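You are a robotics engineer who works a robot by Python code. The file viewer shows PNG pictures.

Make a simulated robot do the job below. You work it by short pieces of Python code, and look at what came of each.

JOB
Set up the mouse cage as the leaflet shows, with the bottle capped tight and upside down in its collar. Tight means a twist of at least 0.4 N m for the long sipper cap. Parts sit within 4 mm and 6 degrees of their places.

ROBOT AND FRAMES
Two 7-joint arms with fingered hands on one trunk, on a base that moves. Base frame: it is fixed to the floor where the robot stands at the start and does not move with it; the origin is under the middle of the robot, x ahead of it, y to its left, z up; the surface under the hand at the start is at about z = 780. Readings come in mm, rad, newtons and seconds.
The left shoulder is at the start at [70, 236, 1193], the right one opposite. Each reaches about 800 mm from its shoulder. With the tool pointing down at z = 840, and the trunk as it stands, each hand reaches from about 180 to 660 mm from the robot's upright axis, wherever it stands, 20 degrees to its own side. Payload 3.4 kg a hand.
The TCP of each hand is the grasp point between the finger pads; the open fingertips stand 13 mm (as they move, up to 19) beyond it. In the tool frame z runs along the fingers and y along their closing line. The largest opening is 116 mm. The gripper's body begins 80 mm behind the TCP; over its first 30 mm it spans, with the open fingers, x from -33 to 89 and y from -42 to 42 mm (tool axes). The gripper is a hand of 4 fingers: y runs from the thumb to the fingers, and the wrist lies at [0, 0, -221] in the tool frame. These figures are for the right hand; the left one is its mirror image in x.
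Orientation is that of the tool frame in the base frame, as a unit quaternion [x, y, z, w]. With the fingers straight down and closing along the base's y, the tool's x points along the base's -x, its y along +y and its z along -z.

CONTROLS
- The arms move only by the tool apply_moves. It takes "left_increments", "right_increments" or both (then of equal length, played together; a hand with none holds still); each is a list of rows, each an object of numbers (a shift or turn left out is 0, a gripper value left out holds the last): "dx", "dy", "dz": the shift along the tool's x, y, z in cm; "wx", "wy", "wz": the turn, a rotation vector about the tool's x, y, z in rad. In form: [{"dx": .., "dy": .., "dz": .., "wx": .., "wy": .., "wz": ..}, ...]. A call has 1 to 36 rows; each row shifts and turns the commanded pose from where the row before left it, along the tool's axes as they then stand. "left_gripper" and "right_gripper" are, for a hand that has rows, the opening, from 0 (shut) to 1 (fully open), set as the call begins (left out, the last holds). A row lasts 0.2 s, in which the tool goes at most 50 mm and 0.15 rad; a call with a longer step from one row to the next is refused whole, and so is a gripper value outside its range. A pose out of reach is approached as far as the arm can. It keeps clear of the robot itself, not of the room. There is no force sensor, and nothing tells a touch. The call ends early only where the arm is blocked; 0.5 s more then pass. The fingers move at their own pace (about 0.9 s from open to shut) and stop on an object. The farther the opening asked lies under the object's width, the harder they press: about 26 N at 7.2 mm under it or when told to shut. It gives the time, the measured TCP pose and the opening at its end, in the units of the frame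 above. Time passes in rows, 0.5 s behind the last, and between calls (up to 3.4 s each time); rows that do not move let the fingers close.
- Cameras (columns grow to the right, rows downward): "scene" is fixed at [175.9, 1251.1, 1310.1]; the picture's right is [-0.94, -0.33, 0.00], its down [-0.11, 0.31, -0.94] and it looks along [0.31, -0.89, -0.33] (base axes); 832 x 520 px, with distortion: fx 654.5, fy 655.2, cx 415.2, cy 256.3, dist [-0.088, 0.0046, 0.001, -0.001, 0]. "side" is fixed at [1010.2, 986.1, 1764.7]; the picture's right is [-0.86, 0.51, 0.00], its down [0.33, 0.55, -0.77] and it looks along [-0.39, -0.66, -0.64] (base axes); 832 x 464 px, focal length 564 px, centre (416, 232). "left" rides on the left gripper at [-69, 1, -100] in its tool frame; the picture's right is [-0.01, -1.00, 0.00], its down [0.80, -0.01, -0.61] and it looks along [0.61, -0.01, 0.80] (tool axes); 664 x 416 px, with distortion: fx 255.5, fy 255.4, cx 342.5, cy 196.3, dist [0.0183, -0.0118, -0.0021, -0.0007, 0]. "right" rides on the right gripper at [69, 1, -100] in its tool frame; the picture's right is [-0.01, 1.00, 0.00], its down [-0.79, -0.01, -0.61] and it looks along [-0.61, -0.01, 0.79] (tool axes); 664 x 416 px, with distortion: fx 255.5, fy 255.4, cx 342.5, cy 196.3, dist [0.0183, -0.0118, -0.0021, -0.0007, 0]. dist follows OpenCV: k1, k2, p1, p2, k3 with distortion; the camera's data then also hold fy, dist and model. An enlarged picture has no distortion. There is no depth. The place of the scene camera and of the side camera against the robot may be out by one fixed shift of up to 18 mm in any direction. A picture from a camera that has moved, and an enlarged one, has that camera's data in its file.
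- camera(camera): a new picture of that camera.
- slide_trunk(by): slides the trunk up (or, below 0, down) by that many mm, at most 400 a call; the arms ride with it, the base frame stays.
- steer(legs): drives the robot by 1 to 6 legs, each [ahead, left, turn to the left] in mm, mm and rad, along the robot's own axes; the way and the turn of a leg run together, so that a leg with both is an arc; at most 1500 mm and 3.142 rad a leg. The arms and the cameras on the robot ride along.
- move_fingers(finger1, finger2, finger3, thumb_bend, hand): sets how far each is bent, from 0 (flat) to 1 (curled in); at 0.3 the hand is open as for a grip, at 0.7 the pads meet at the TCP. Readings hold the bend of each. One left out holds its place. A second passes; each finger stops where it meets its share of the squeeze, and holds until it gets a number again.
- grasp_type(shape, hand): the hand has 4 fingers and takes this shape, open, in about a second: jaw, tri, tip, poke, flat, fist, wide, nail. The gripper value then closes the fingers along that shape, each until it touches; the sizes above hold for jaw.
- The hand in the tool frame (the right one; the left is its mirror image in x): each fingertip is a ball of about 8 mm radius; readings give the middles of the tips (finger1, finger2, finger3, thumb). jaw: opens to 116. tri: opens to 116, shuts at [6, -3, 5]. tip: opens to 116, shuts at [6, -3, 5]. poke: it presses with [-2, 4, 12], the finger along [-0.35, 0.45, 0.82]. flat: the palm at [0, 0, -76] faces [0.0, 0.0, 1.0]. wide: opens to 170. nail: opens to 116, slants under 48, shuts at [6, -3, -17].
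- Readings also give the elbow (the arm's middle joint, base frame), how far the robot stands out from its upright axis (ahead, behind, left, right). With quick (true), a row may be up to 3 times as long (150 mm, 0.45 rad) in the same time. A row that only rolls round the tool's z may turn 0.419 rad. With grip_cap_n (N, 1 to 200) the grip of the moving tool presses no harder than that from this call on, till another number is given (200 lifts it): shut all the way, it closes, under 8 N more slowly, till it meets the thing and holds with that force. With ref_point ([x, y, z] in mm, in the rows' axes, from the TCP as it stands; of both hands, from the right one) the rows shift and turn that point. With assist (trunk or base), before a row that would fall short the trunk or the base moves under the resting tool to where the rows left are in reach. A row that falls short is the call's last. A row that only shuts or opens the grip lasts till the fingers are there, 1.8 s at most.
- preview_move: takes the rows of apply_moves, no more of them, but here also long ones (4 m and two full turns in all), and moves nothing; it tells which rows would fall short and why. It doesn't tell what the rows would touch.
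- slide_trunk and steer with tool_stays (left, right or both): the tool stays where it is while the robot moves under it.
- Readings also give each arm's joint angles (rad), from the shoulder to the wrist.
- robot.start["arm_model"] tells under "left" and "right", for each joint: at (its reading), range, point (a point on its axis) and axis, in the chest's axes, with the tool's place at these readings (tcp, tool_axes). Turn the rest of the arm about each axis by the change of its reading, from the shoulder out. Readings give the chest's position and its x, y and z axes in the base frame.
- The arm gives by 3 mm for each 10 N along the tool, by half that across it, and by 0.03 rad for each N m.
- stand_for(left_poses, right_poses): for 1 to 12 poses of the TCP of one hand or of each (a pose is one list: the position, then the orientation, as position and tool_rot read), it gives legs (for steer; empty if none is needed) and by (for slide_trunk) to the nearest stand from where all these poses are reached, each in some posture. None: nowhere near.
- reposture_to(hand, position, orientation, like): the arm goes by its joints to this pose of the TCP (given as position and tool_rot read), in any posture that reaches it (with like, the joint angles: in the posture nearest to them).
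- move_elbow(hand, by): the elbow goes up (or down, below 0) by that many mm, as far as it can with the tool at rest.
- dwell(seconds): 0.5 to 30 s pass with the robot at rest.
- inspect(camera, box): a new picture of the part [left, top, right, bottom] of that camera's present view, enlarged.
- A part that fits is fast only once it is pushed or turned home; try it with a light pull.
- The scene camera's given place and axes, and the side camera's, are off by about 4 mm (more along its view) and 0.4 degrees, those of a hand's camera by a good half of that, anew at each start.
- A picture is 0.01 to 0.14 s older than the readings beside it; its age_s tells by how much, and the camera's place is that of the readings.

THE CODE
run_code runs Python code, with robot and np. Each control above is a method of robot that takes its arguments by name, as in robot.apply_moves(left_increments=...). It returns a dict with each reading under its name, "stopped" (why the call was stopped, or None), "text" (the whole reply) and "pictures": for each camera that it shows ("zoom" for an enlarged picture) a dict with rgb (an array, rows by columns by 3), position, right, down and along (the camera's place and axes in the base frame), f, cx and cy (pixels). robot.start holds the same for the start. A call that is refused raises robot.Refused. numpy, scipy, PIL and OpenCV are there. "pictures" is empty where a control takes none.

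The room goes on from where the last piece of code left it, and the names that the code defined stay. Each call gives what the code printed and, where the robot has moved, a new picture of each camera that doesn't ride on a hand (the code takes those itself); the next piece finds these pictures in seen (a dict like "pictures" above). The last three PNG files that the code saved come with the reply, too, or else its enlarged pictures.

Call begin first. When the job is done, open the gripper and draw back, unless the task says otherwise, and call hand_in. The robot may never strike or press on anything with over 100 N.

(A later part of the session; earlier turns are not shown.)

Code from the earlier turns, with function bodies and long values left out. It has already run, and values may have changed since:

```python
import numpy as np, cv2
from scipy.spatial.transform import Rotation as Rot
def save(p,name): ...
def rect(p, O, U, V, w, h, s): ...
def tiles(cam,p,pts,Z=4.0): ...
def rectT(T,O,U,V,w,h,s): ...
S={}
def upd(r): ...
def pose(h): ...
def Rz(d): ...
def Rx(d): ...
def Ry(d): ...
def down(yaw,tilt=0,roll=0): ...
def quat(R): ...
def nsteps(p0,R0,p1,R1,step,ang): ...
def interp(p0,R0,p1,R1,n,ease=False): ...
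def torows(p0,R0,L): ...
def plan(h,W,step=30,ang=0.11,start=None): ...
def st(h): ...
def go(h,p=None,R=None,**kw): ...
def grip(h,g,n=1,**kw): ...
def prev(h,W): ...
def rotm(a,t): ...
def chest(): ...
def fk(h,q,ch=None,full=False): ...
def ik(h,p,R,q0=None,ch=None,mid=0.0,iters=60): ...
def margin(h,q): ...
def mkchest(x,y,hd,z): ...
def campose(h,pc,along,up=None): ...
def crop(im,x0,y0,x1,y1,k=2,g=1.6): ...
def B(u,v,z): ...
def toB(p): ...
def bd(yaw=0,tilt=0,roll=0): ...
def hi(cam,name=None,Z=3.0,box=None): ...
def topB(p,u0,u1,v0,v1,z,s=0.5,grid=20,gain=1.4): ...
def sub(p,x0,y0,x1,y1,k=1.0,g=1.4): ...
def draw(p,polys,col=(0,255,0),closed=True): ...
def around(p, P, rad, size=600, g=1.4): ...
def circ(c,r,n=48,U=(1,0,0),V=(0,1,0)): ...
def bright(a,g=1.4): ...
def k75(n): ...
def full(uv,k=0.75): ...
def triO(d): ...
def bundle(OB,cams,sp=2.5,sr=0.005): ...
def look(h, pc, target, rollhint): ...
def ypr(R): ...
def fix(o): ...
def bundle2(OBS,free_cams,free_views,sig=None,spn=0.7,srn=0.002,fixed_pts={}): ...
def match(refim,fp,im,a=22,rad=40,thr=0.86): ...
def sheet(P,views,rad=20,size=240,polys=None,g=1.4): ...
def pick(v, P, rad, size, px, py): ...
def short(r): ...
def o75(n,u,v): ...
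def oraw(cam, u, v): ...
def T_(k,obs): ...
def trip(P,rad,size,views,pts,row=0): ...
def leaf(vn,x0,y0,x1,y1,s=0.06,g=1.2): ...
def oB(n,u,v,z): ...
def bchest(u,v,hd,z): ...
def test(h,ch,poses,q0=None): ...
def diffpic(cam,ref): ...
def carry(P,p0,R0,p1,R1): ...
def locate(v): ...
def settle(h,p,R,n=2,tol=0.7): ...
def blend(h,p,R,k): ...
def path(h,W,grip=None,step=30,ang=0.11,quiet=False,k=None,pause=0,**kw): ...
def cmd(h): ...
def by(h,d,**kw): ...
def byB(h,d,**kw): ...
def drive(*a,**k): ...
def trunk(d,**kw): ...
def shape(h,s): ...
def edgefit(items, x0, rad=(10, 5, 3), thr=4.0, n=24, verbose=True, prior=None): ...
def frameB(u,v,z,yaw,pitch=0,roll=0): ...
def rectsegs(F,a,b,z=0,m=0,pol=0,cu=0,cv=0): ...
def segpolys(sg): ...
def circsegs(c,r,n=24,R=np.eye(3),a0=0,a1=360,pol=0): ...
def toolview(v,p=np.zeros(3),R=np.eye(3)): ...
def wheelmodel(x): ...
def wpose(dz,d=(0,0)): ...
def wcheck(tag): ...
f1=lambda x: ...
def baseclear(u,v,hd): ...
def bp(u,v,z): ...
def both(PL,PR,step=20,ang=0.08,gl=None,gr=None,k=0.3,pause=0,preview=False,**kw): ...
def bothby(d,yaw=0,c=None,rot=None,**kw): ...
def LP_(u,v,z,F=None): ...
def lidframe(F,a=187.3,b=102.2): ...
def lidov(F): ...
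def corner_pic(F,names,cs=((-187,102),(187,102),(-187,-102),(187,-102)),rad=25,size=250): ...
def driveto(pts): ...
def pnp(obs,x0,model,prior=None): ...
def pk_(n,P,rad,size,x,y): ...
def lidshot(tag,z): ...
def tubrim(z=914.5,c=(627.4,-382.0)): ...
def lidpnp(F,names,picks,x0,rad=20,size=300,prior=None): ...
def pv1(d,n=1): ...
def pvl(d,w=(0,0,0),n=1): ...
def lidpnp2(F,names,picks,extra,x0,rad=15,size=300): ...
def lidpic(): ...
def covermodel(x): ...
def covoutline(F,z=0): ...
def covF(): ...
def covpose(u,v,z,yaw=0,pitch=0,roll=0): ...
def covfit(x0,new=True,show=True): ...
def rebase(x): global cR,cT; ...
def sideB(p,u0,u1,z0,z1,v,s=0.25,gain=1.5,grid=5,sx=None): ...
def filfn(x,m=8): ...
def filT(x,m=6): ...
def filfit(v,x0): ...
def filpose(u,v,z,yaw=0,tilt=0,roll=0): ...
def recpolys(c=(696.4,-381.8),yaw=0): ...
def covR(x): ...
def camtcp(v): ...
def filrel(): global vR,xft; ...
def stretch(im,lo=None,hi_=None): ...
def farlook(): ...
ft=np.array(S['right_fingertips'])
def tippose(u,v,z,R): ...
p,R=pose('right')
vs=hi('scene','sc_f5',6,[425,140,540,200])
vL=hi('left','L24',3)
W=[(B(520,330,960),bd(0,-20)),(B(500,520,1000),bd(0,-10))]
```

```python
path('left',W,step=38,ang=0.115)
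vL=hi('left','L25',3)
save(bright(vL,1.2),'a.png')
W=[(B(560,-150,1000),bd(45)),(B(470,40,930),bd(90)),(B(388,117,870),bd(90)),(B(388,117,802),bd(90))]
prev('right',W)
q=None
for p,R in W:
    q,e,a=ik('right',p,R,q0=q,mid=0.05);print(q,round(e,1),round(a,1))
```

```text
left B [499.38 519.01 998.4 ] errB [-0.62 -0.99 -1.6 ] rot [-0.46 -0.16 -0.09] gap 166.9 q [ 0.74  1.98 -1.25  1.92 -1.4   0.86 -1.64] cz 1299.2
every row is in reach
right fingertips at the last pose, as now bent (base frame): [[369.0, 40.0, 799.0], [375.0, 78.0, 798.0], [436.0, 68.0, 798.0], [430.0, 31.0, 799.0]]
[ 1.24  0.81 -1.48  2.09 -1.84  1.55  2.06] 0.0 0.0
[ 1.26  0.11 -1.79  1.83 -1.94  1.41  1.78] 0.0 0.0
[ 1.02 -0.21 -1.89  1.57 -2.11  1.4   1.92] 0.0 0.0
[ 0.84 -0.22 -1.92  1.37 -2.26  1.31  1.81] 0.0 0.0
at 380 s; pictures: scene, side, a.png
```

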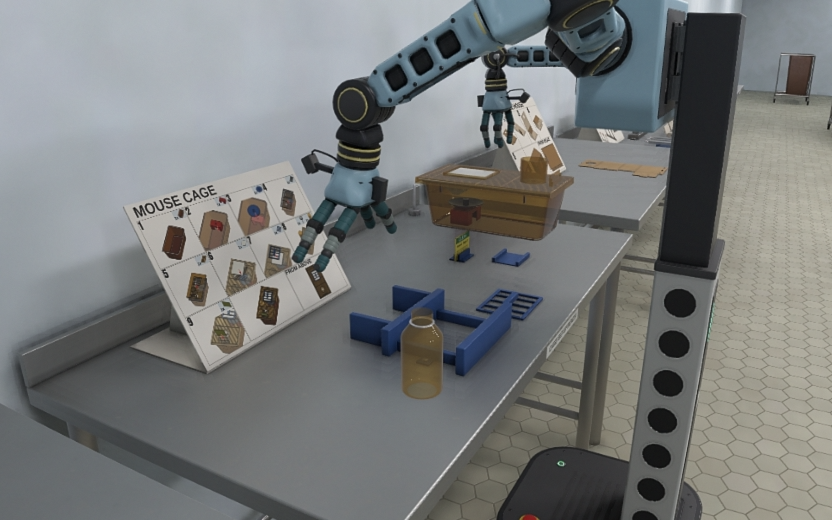

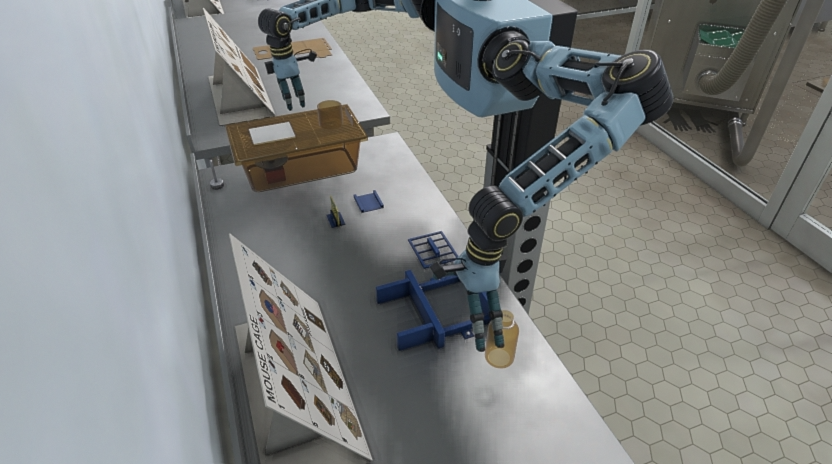

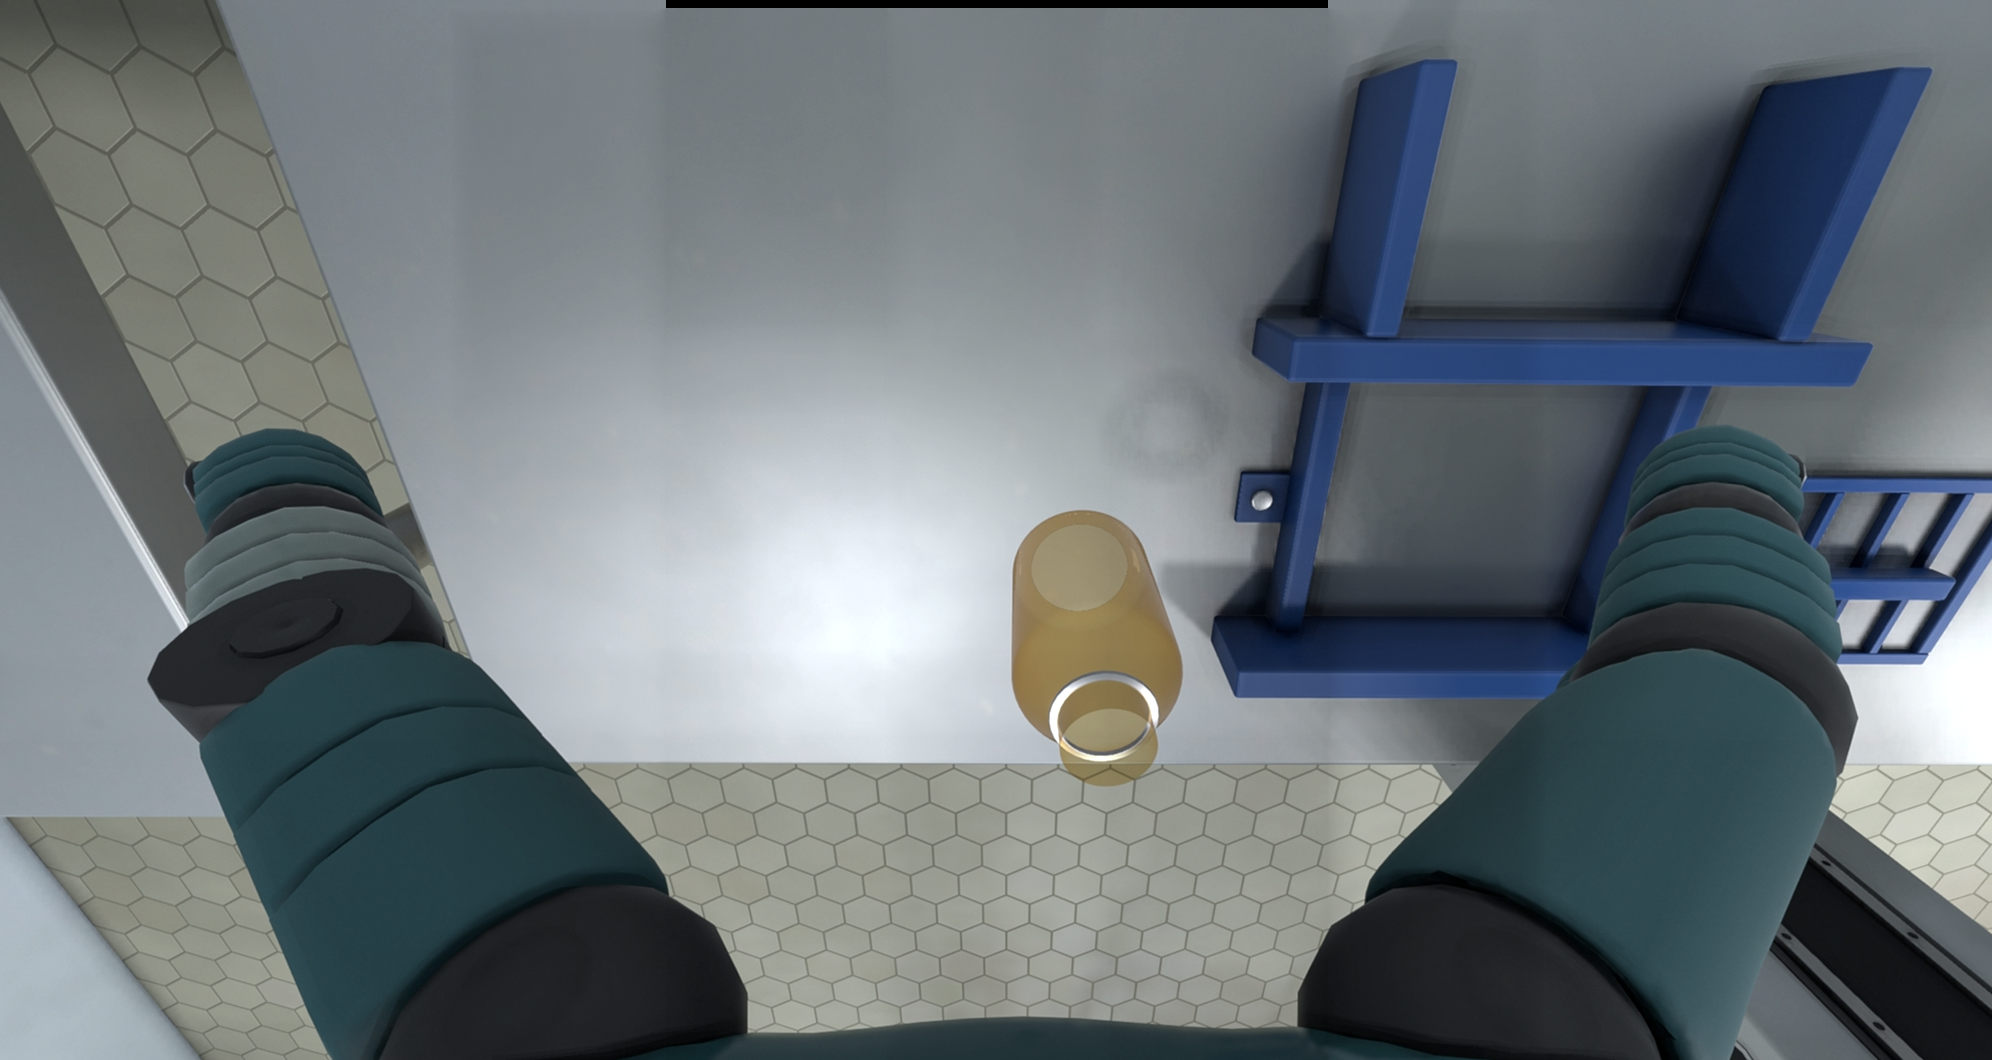

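```python
path('right',W[:3],step=35,ang=0.1,grip=0.4)
vR=hi('right','R46',3)
save(bright(vR,1.3),'a.png')
save(topB(vR,320,450,40,190,784,0.15,10,1.6),'b.png')
print(toB(vR['position']))
```

```text
right B [389.89 118.   870.8 ] errB [1.89 1.   0.8 ] rot [-0.09  0.07 -0.19] gap 46.8 q [ 0.89 -0.17 -1.78  1.59 -2.24  1.52  1.85] cz 1295.2
[389.7   48.81 970.12]
at 385 s; pictures: scene, side, a.png, b.png
```

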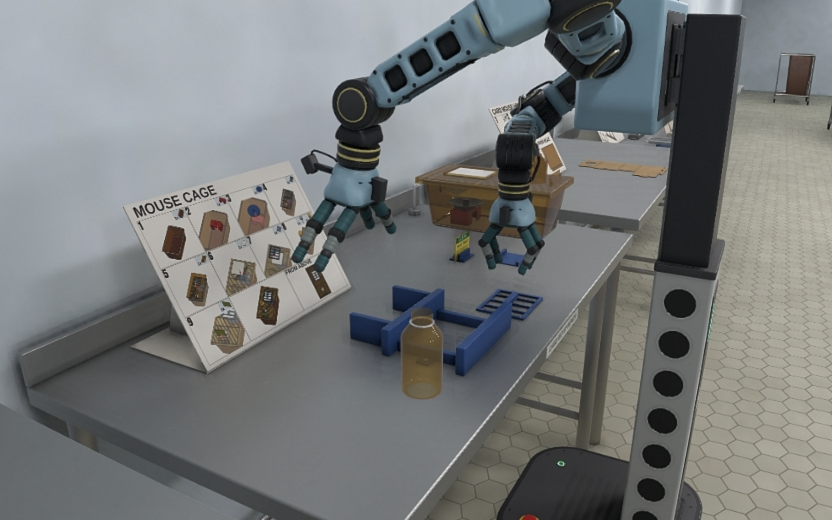

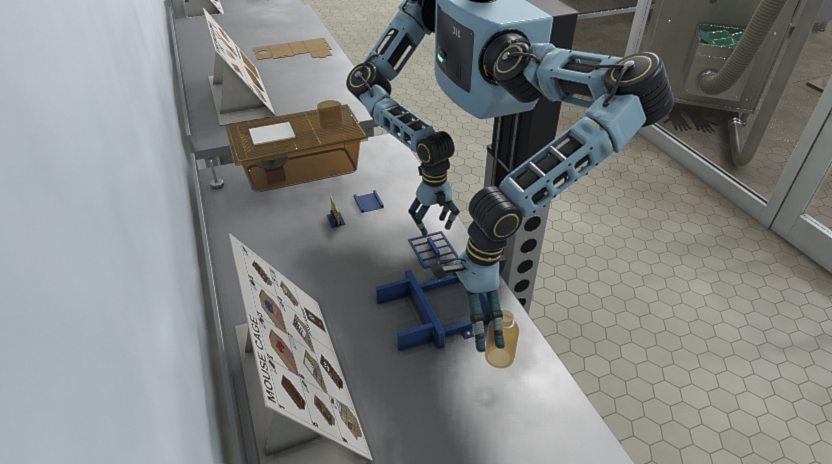

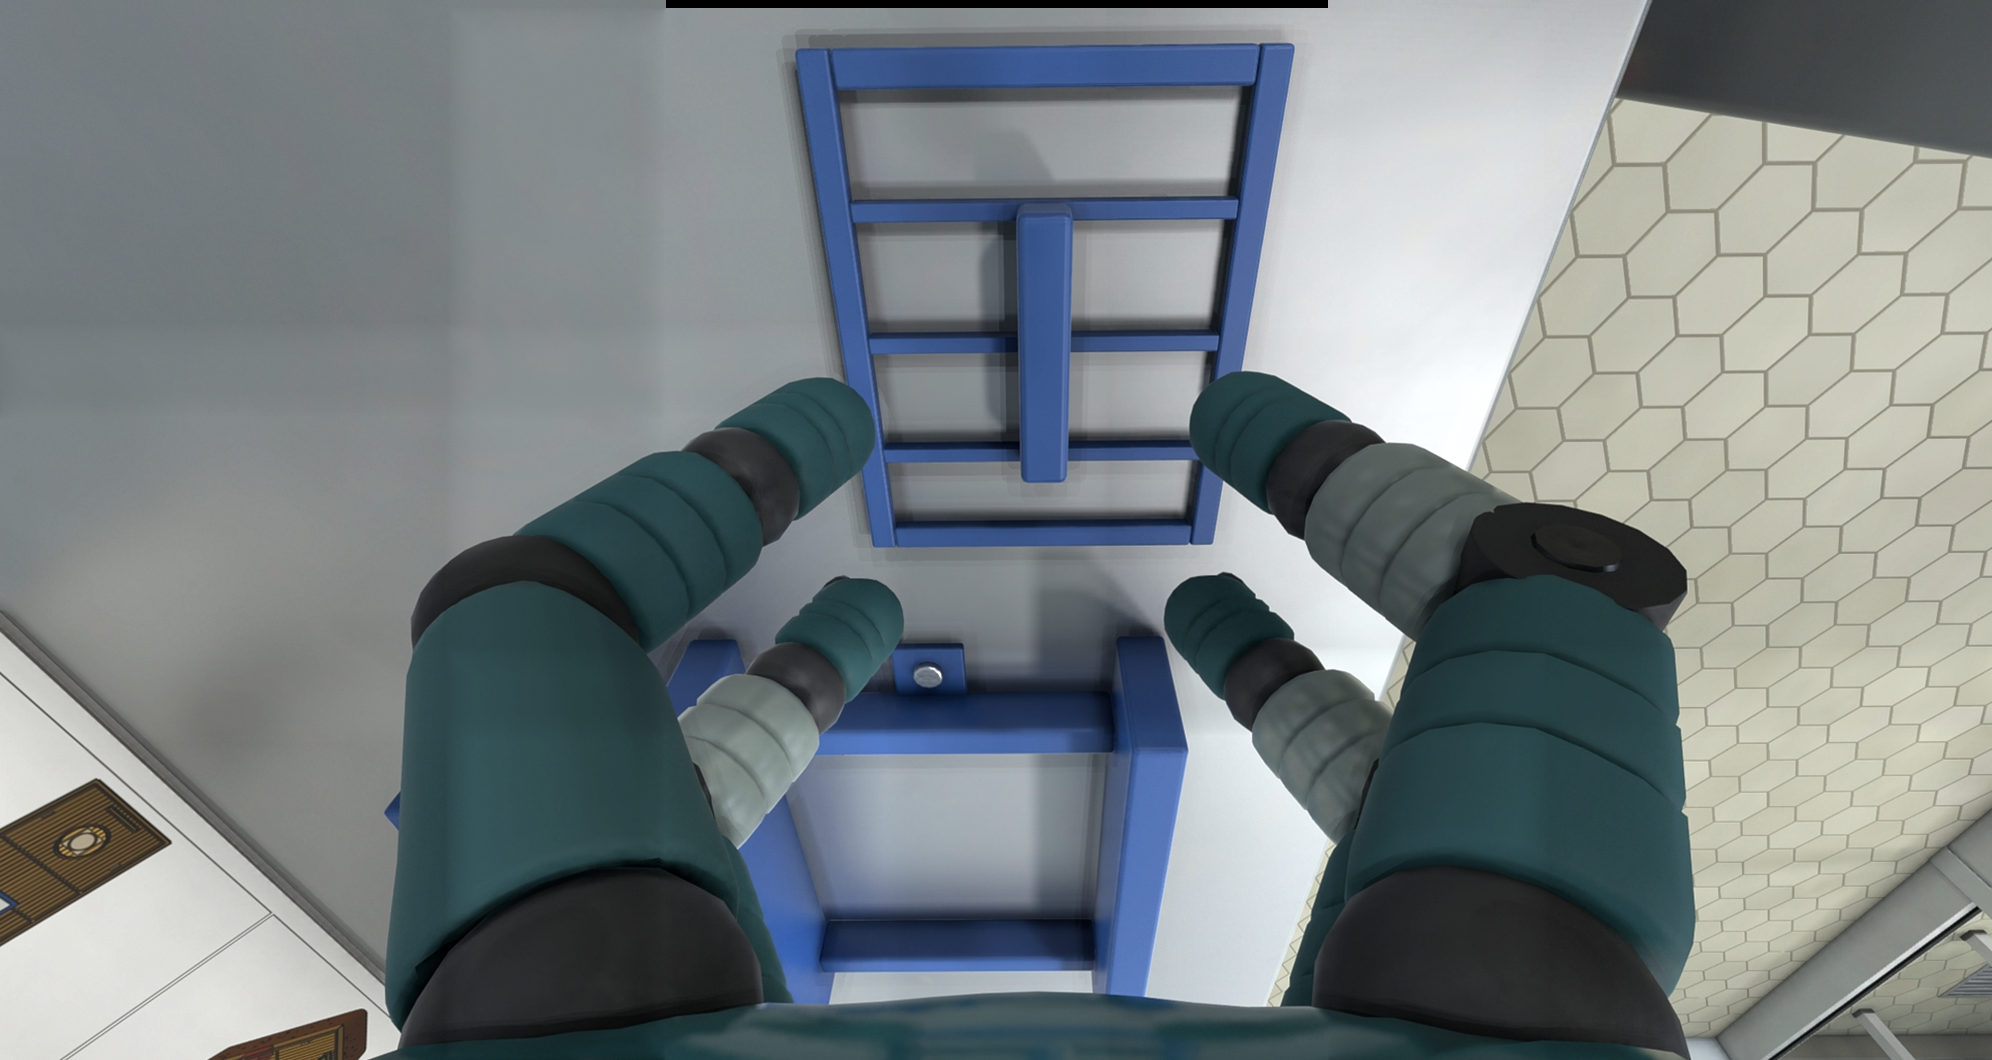

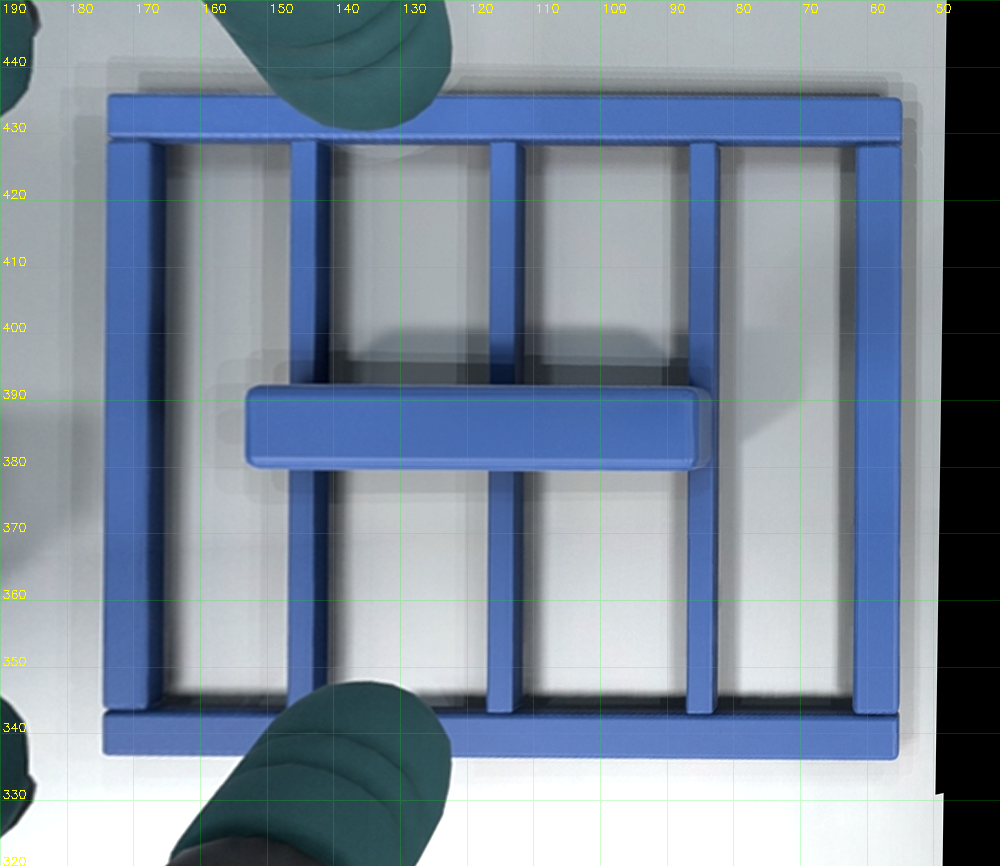

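```python
go('right',B(386,115,820),bd(89.8),step=15,grip=0.3)
go('right',B(386,115,796.8),bd(89.8),step=6)
vR=hi('right','R47',3)
save(sub(vR,500,0,1600,900,1.2,1.3),'a.png')
vs=hi('scene','sc_g',6,[460,260,560,335])
save(sideB(vs,330,440,775,825,134,0.08,1.5,5),'b.png')
```

```text
right B [386.38 114.6  820.5 ] errB [ 0.38 -0.4   0.5 ] rot [-0.17  0.15  0.01] gap 33.8 q [ 0.82 -0.17 -1.86  1.45 -2.3   1.39  1.81] cz 1300.8
right B [387.13 115.03 797.6 ] errB [1.13 0.03 0.8 ] rot [-0.17  0.15  0.01] gap 33.8 q [ 0.79 -0.19 -1.89  1.38 -2.32  1.34  1.79] cz 1300.8
at 387 s; pictures: scene, side, a.png, b.png
```

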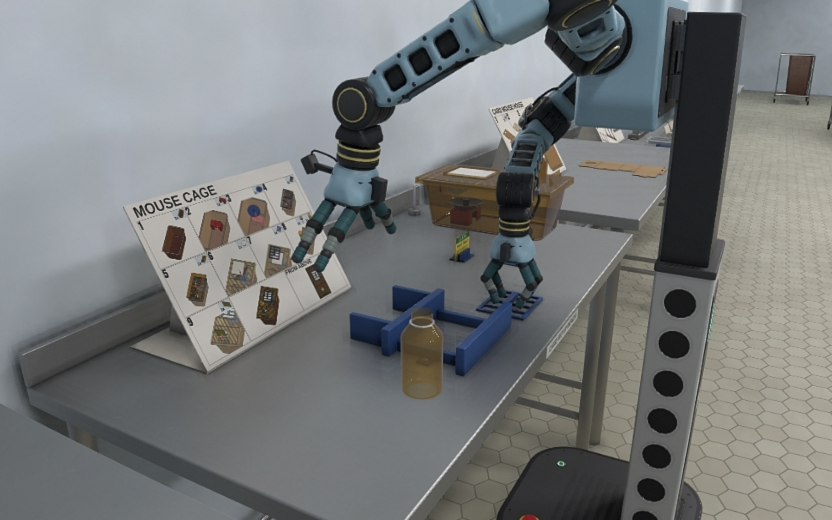

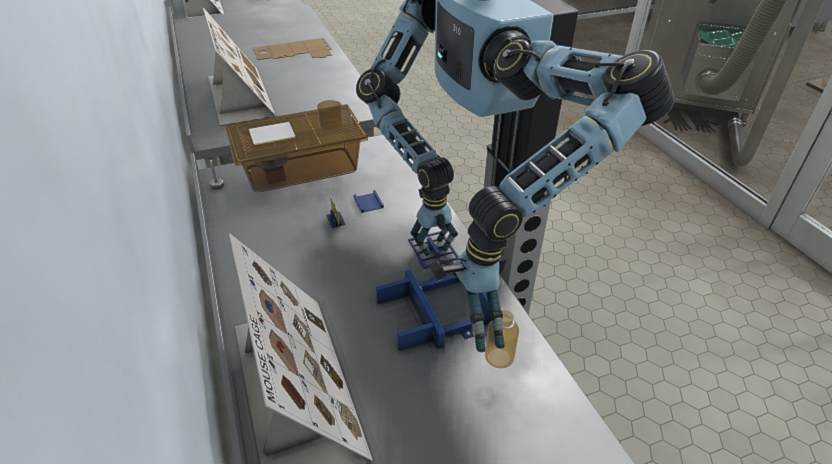

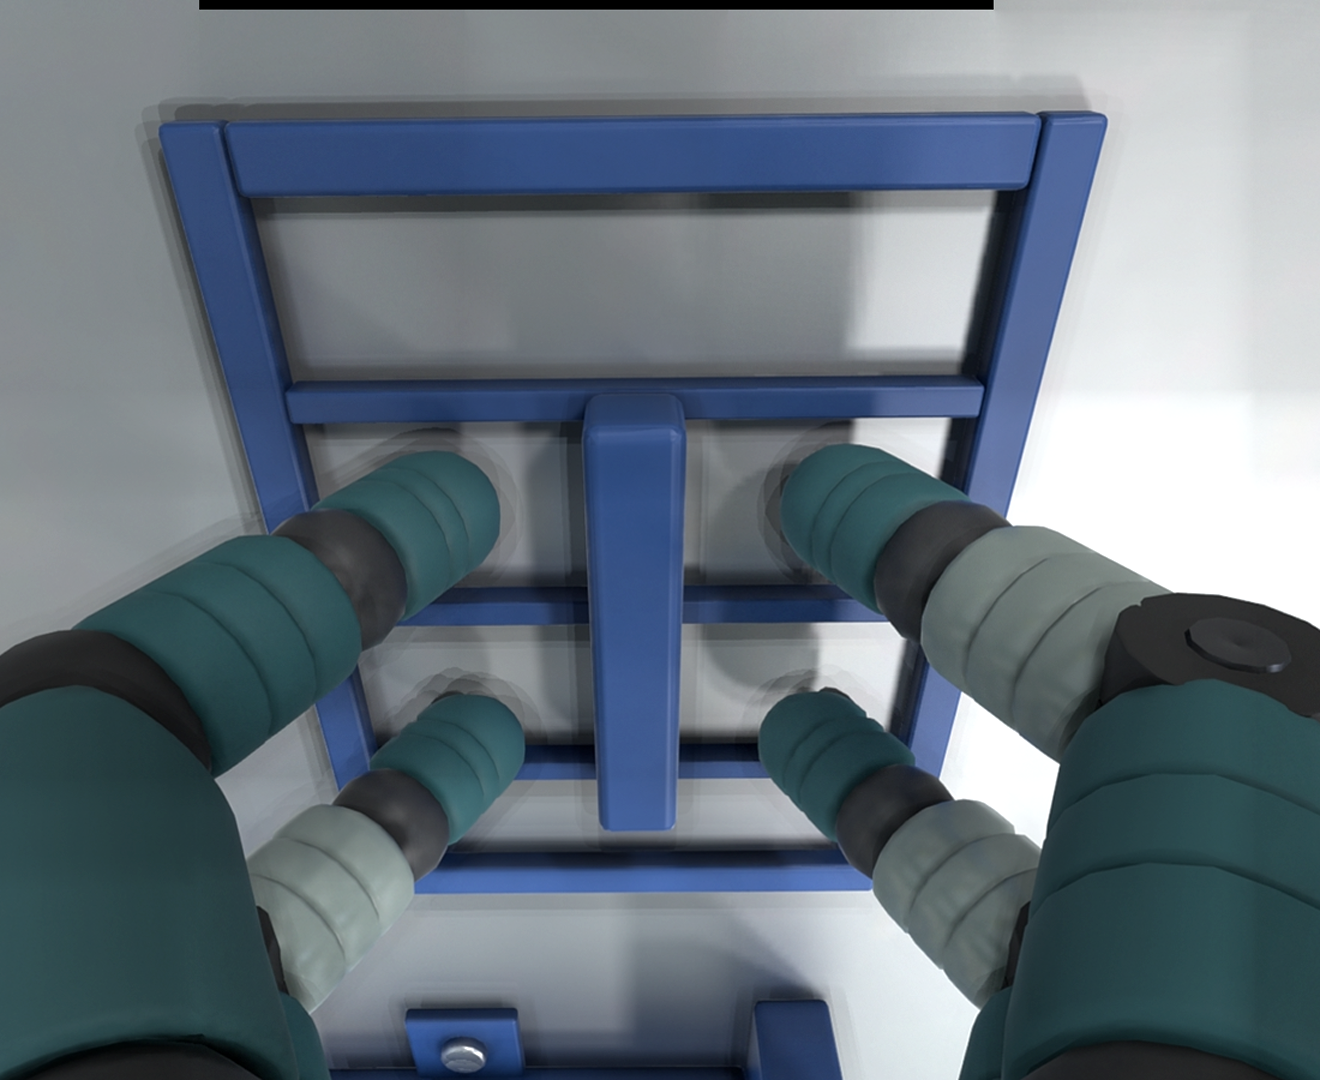

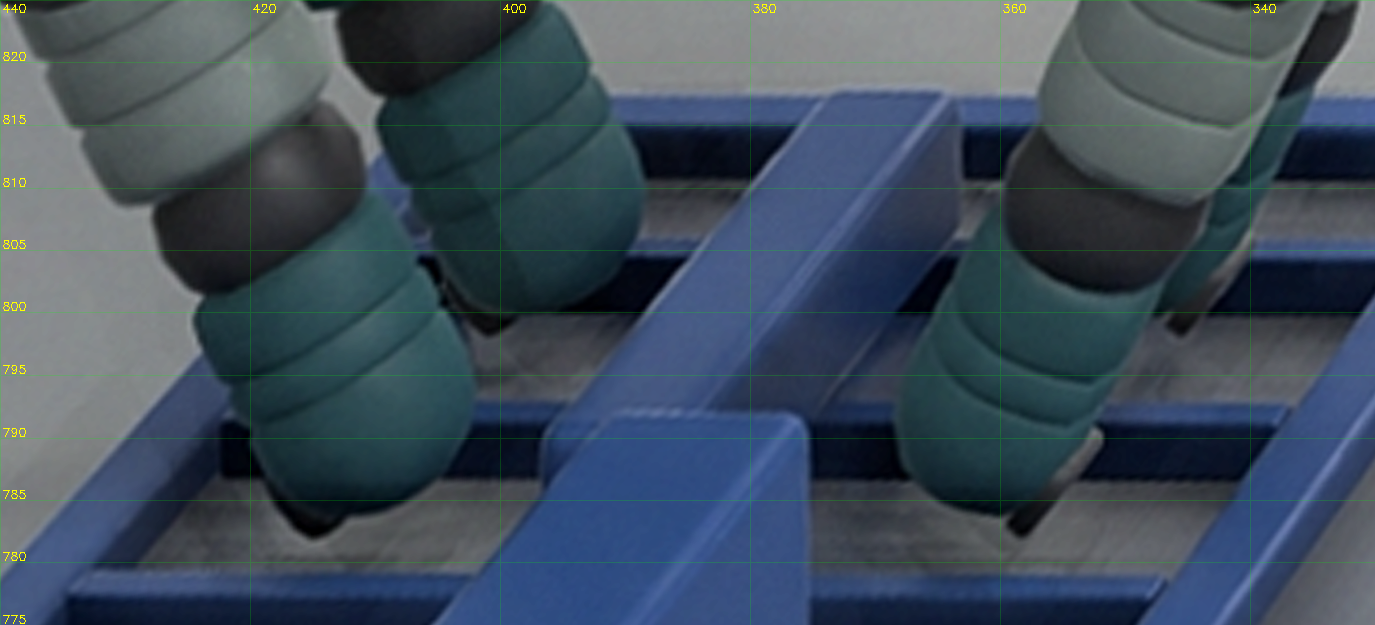

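```python
byB('right',(0.3,0,-0.4),k=0,quiet=True)
grip('right',0.0,3,grip_cap_n=12)
print(np.array(S['right_fingertips']))
byB('right',(0,0,25),step=6)
vR=hi('right','R48',3)
def gridT(x,m=6):
    R=Rot.from_euler('ZYX',x[3:6],degrees=True).as_matrix();p=np.array(x[:3]);f=lambda a,b,z=0:p+R@np.array([a,b,z])
    a,b=x[6],x[7]
    return [(f(-a,-40),f(-a,40),0),(f(a,-b+m,2),f(a,b-m,2),0),(f(22,b),f(57,b),0),(f(22,-b),f(57,-b),0),(f(-12,b),f(-2,b),0),(f(-12,-b),f(-2,-b),0)]
tv=toolview(vR)
xg=edgefit([(tv,gridT)],[0,0,13,0,0,0,59.8,49.8],rad=(14,6,3),prior=[5,5,3,3,3,3,0.1,0.1])
save(draw(sub(tv,500,0,1600,900,1.2,1.3),segpolys(gridT(xg,0))),'a.png')
vs=hi('scene','sc_g',6,[460,250,560,335])
save(sideB(vs,320,450,775,845,174.5,0.1,1.5,5),'b.png')
```

```text
right p [399.5  52.7 795.1] ypr [80.76  0.17  0.15] gap 8.1 q [ 0.78 -0.19 -1.89  1.37 -2.32  1.33  1.79] bend [0.68, 0.68, 0.68, 0.67] chestz 1300.8
[[ 18.5  11.4   5. ]
 [-18.8  11.    4.2]
 [-19.8 -11.    4.4]
 [ 18.7 -11.1   4.1]]
right B [385.85 115.43 820.9 ] errB [-0.79  0.42 -0.74] rot [-0.03  0.03  0.  ] gap 8.1 q [ 0.82 -0.17 -1.86  1.46 -2.3   1.4   1.81] cz 1300.8
fit [ 1.67  0.27 11.08 -0.31 -2.23 -0.2  58.1  49.81] n [93] med 0.49345416525081487
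at 391 s; pictures: scene, side, a.png, b.png
```

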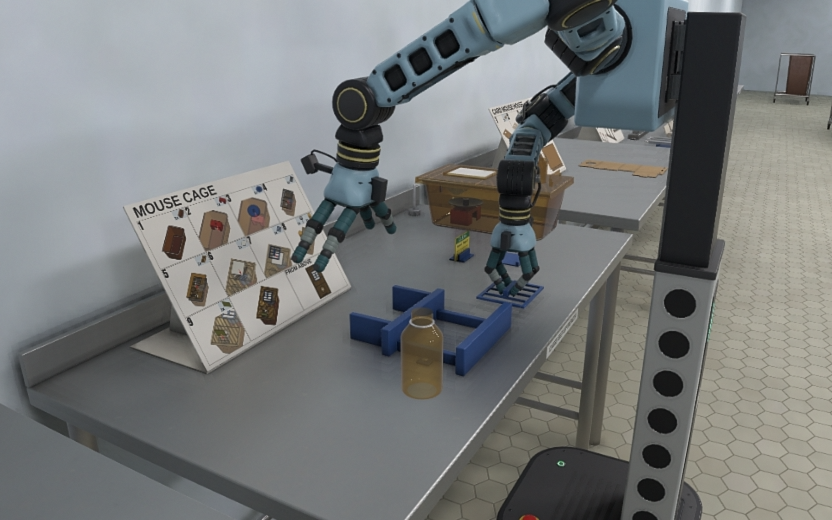

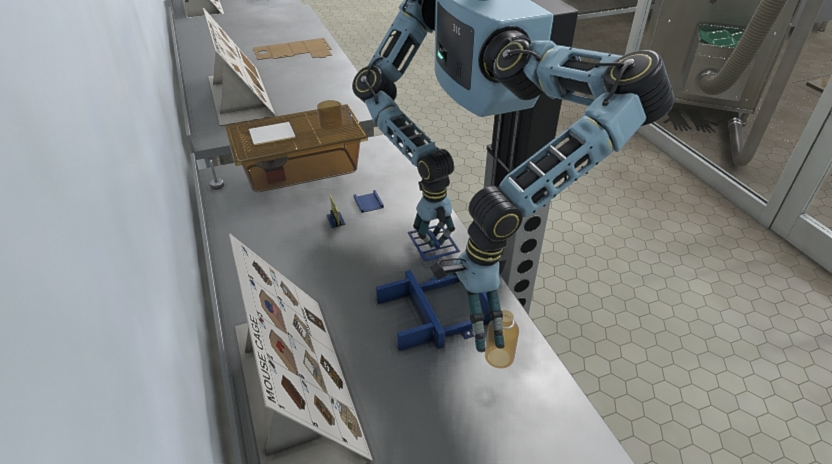

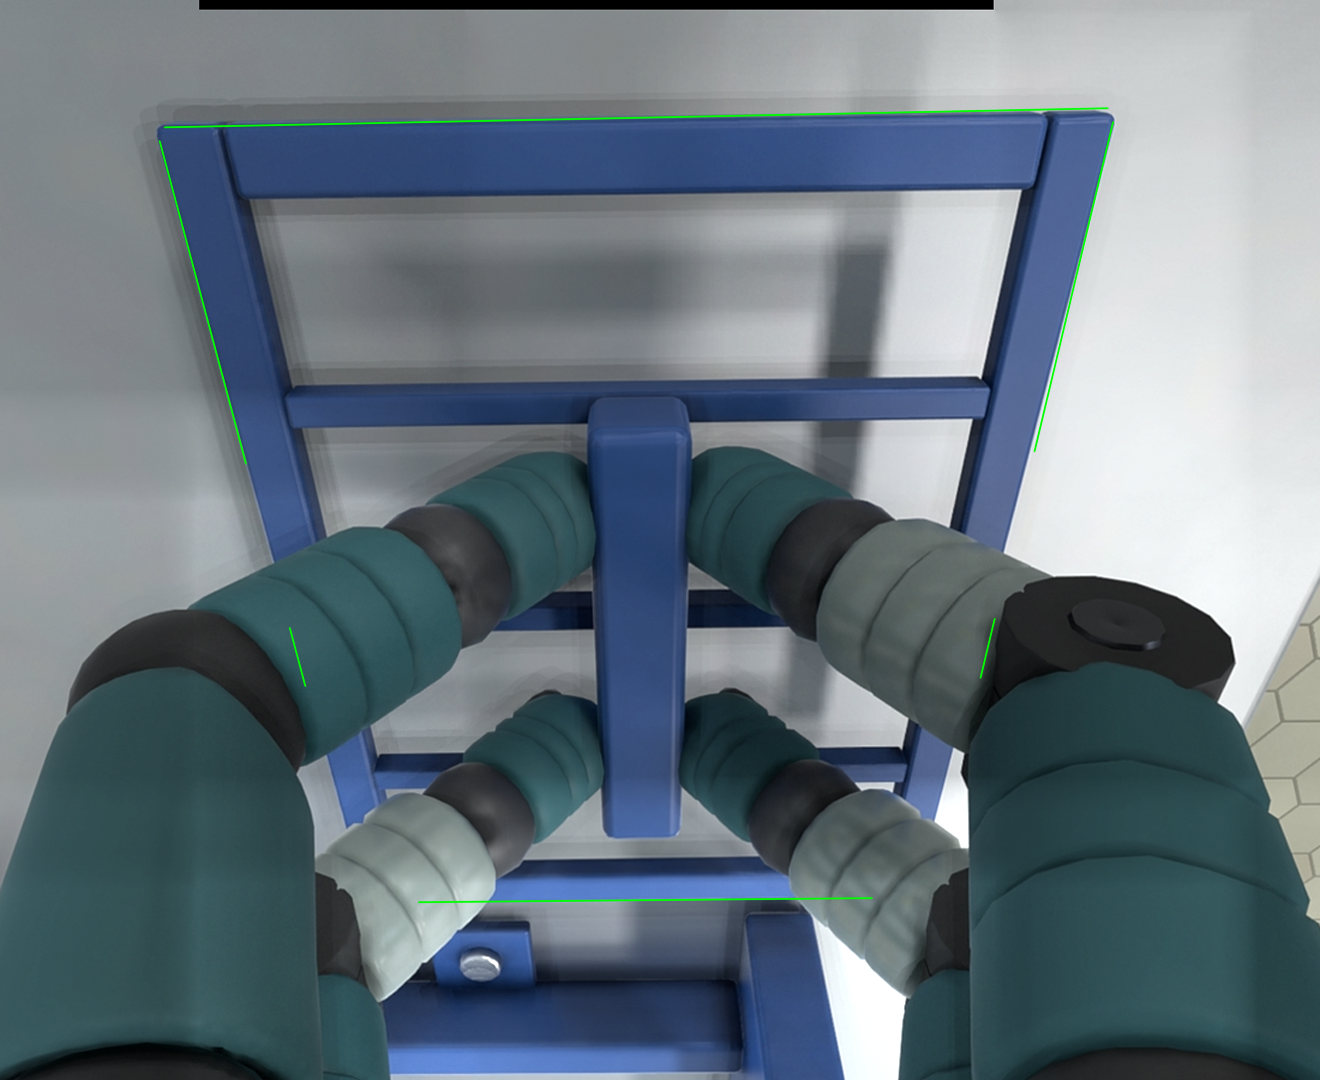

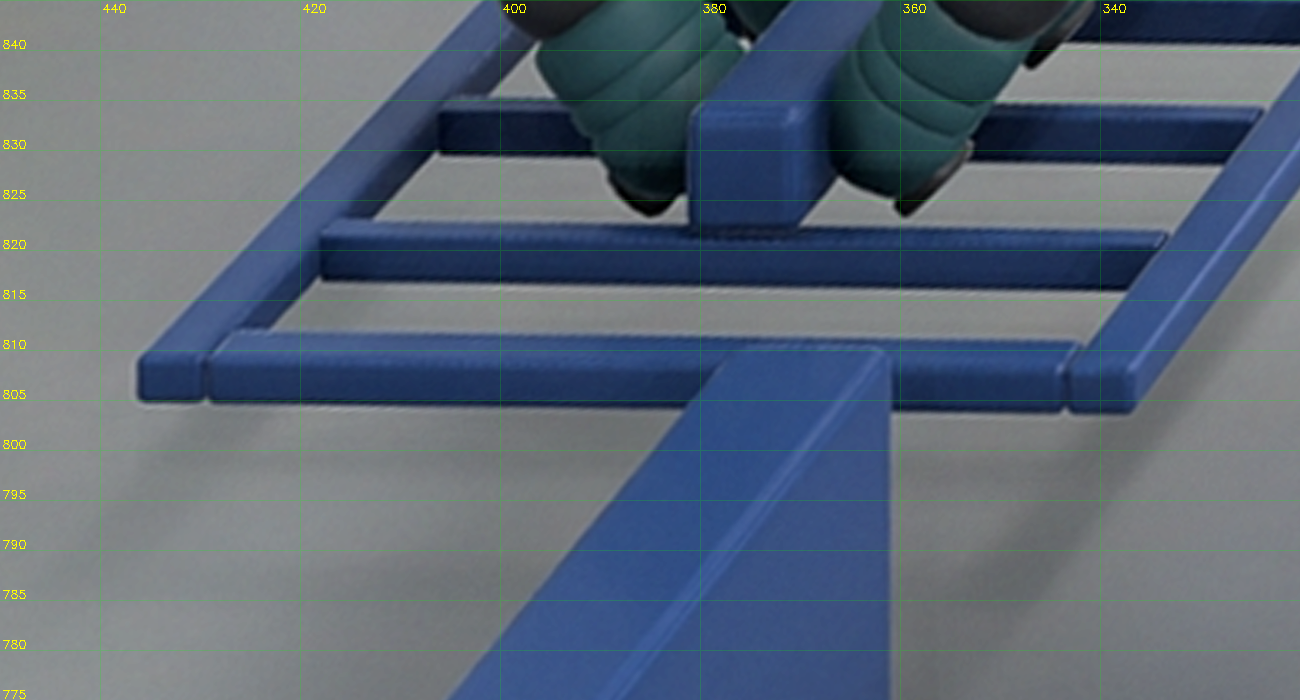

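```python
def gridT(x,m=6):
    R=Rot.from_euler('ZYX',x[3:6],degrees=True).as_matrix();p=np.array(x[:3]);f=lambda a,b,z=0:p+R@np.array([a,b,z])
    a,b=59.7,49.8
    return [(f(-a,-22),f(-a,22),0),(f(a,-40,3),f(a,40,3),0),(f(12,b),f(57,b),0),(f(12,-b),f(57,-b),0),(f(-42,b),f(-27,b),0),(f(-42,-b),f(-32,-b),0)]
W=[(B(420,90,900),bd(90)),(B(500,0,970),bd(65)),(B(620,-170,1000),bd(20)),(B(690,-382,990),bd(0)),(B(696.3,-382.5,962),bd(0))]
prev('right',W)
path('right',W,step=28,ang=0.08)
vR=hi('right','R49',3);tv=toolview(vR)
xg=edgefit([(tv,gridT)],[0,0.2,11.7,0,0,-0.5],rad=(10,5,3),prior=[5,5,3,3,3,3])
save(draw(sub(tv,500,0,1600,900,1.2,1.2),segpolys(gridT(xg,0))),'a.png')
```

```text
every row is in reach
right fingertips at the last pose, as now bent (base frame): [[610.0, -475.0, 957.0], [648.0, -481.0, 958.0], [644.0, -502.0, 958.0], [608.0, -497.0, 958.0]]
right B [ 695.37 -384.71  961.1 ] errB [-0.93 -2.21 -0.9 ] rot [ 0.02 -0.23  0.33] gap 10.0 q [ 0.99  0.98 -1.11  1.4  -1.87  1.48  1.93] cz 1300.8
fit [-0.19 -0.33 12.35 -0.02  0.82  0.77] n [139] med 0.22049035668834527
at 398 s; pictures: scene, side, a.png
```

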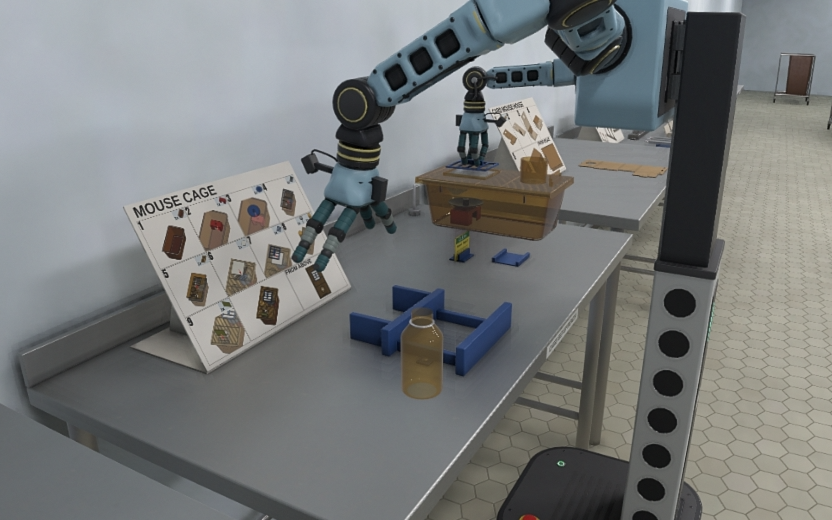

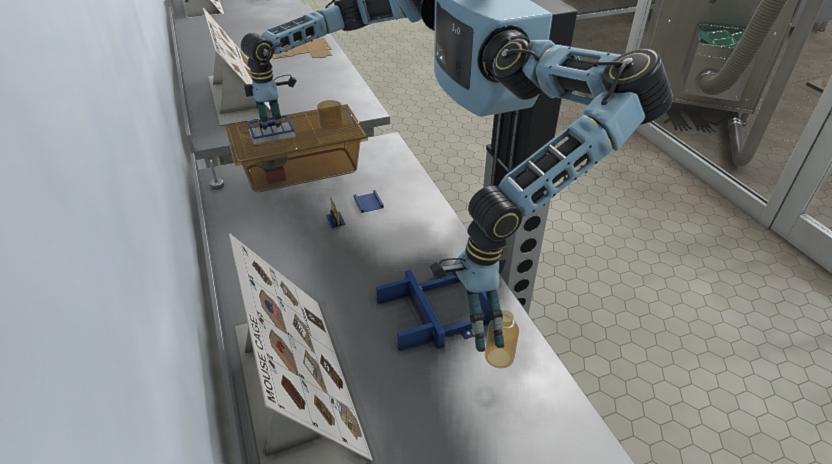

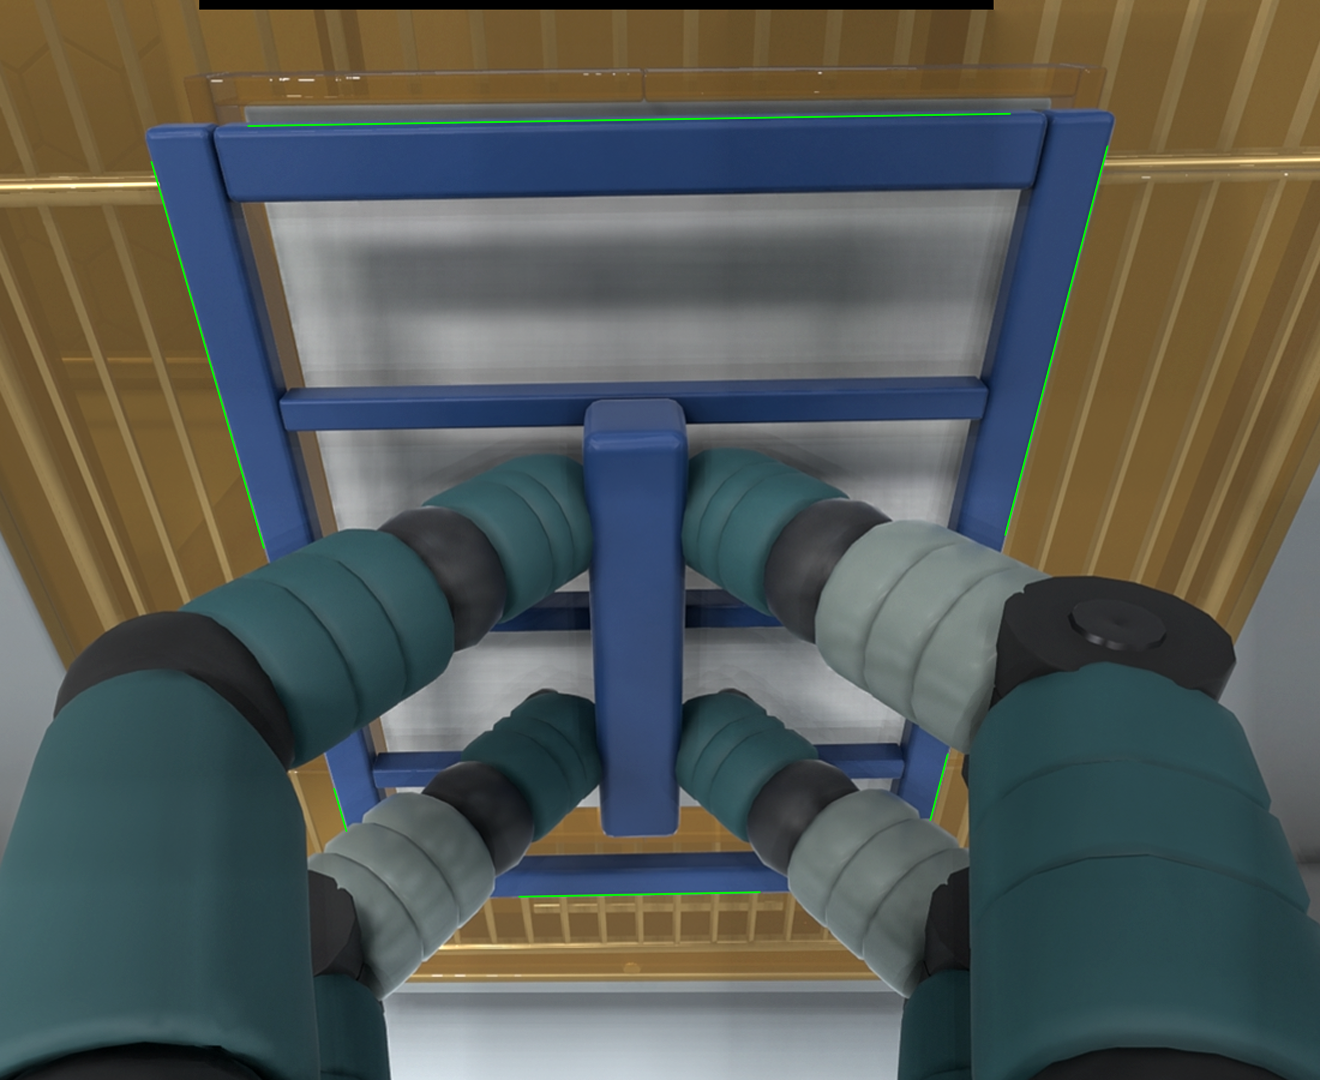

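```python
def topT(tv,x0,x1,y0,y1,z,s=0.1,grid=5,gain=1.3):
    w=int((y1-y0)/s);h=int((x1-x0)/s)
    im=bright(rect(tv,np.array([x0,y1,z],float),[0,-1,0],[1,0,0],w,h,s),float(gain))
    if grid:
        ov=im.copy()
        for x in np.arange(np.ceil(x0/grid)*grid,x1+1e-6,grid):
            j=int(round((x-x0)/s)); cv2.line(ov,(0,j),(w,j),(0,255,0),1)
            for a in(im,ov):cv2.putText(a,'%d'%x,(2,j-2),0,0.4,(255,255,0),1)
        for y in np.arange(np.ceil(y0/grid)*grid,y1+1e-6,grid):
            i=int(round((y1-y)/s)); cv2.line(ov,(i,0),(i,h),(0,255,0),1)
            for a in(im,ov):cv2.putText(a,'%d'%y,(i+2,12),0,0.4,(255,255,0),1)
        im=cv2.addWeighted(im,0.85,ov,0.15,0)
    return im
def filIn(x):
    R=Rot.from_euler('Z',x[3],degrees=True).as_matrix();p=np.array(x[:3]);f=lambda a,b,z=0:p+R@np.array([a,b,z])
    return [(f(60,-47),f(60,47),0),(f(-60,8),f(-60,22),0),(f(-60,-8),f(-60,-22),0),(f(44,-50),f(20,-50),0),(f(59.5,50),f(58,50),0)]
xi=edgefit([(tv,filIn)],[-1,2,36,0],rad=(10,5,3),prior=[5,5,2,2])
save(topT(tv,-70,70,-62,62,30,0.1),'a.png')
vs=hi('scene','sc_g2',6,[425,140,540,200])
save(sideB(vs,620,775,915,965,-330,0.1,1.5,5),'b.png')
```

```text
fit [-0.45  1.29 36.64  0.22] n [73] med 0.27642955186443713
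at 398 s; pictures: a.png, b.png
```

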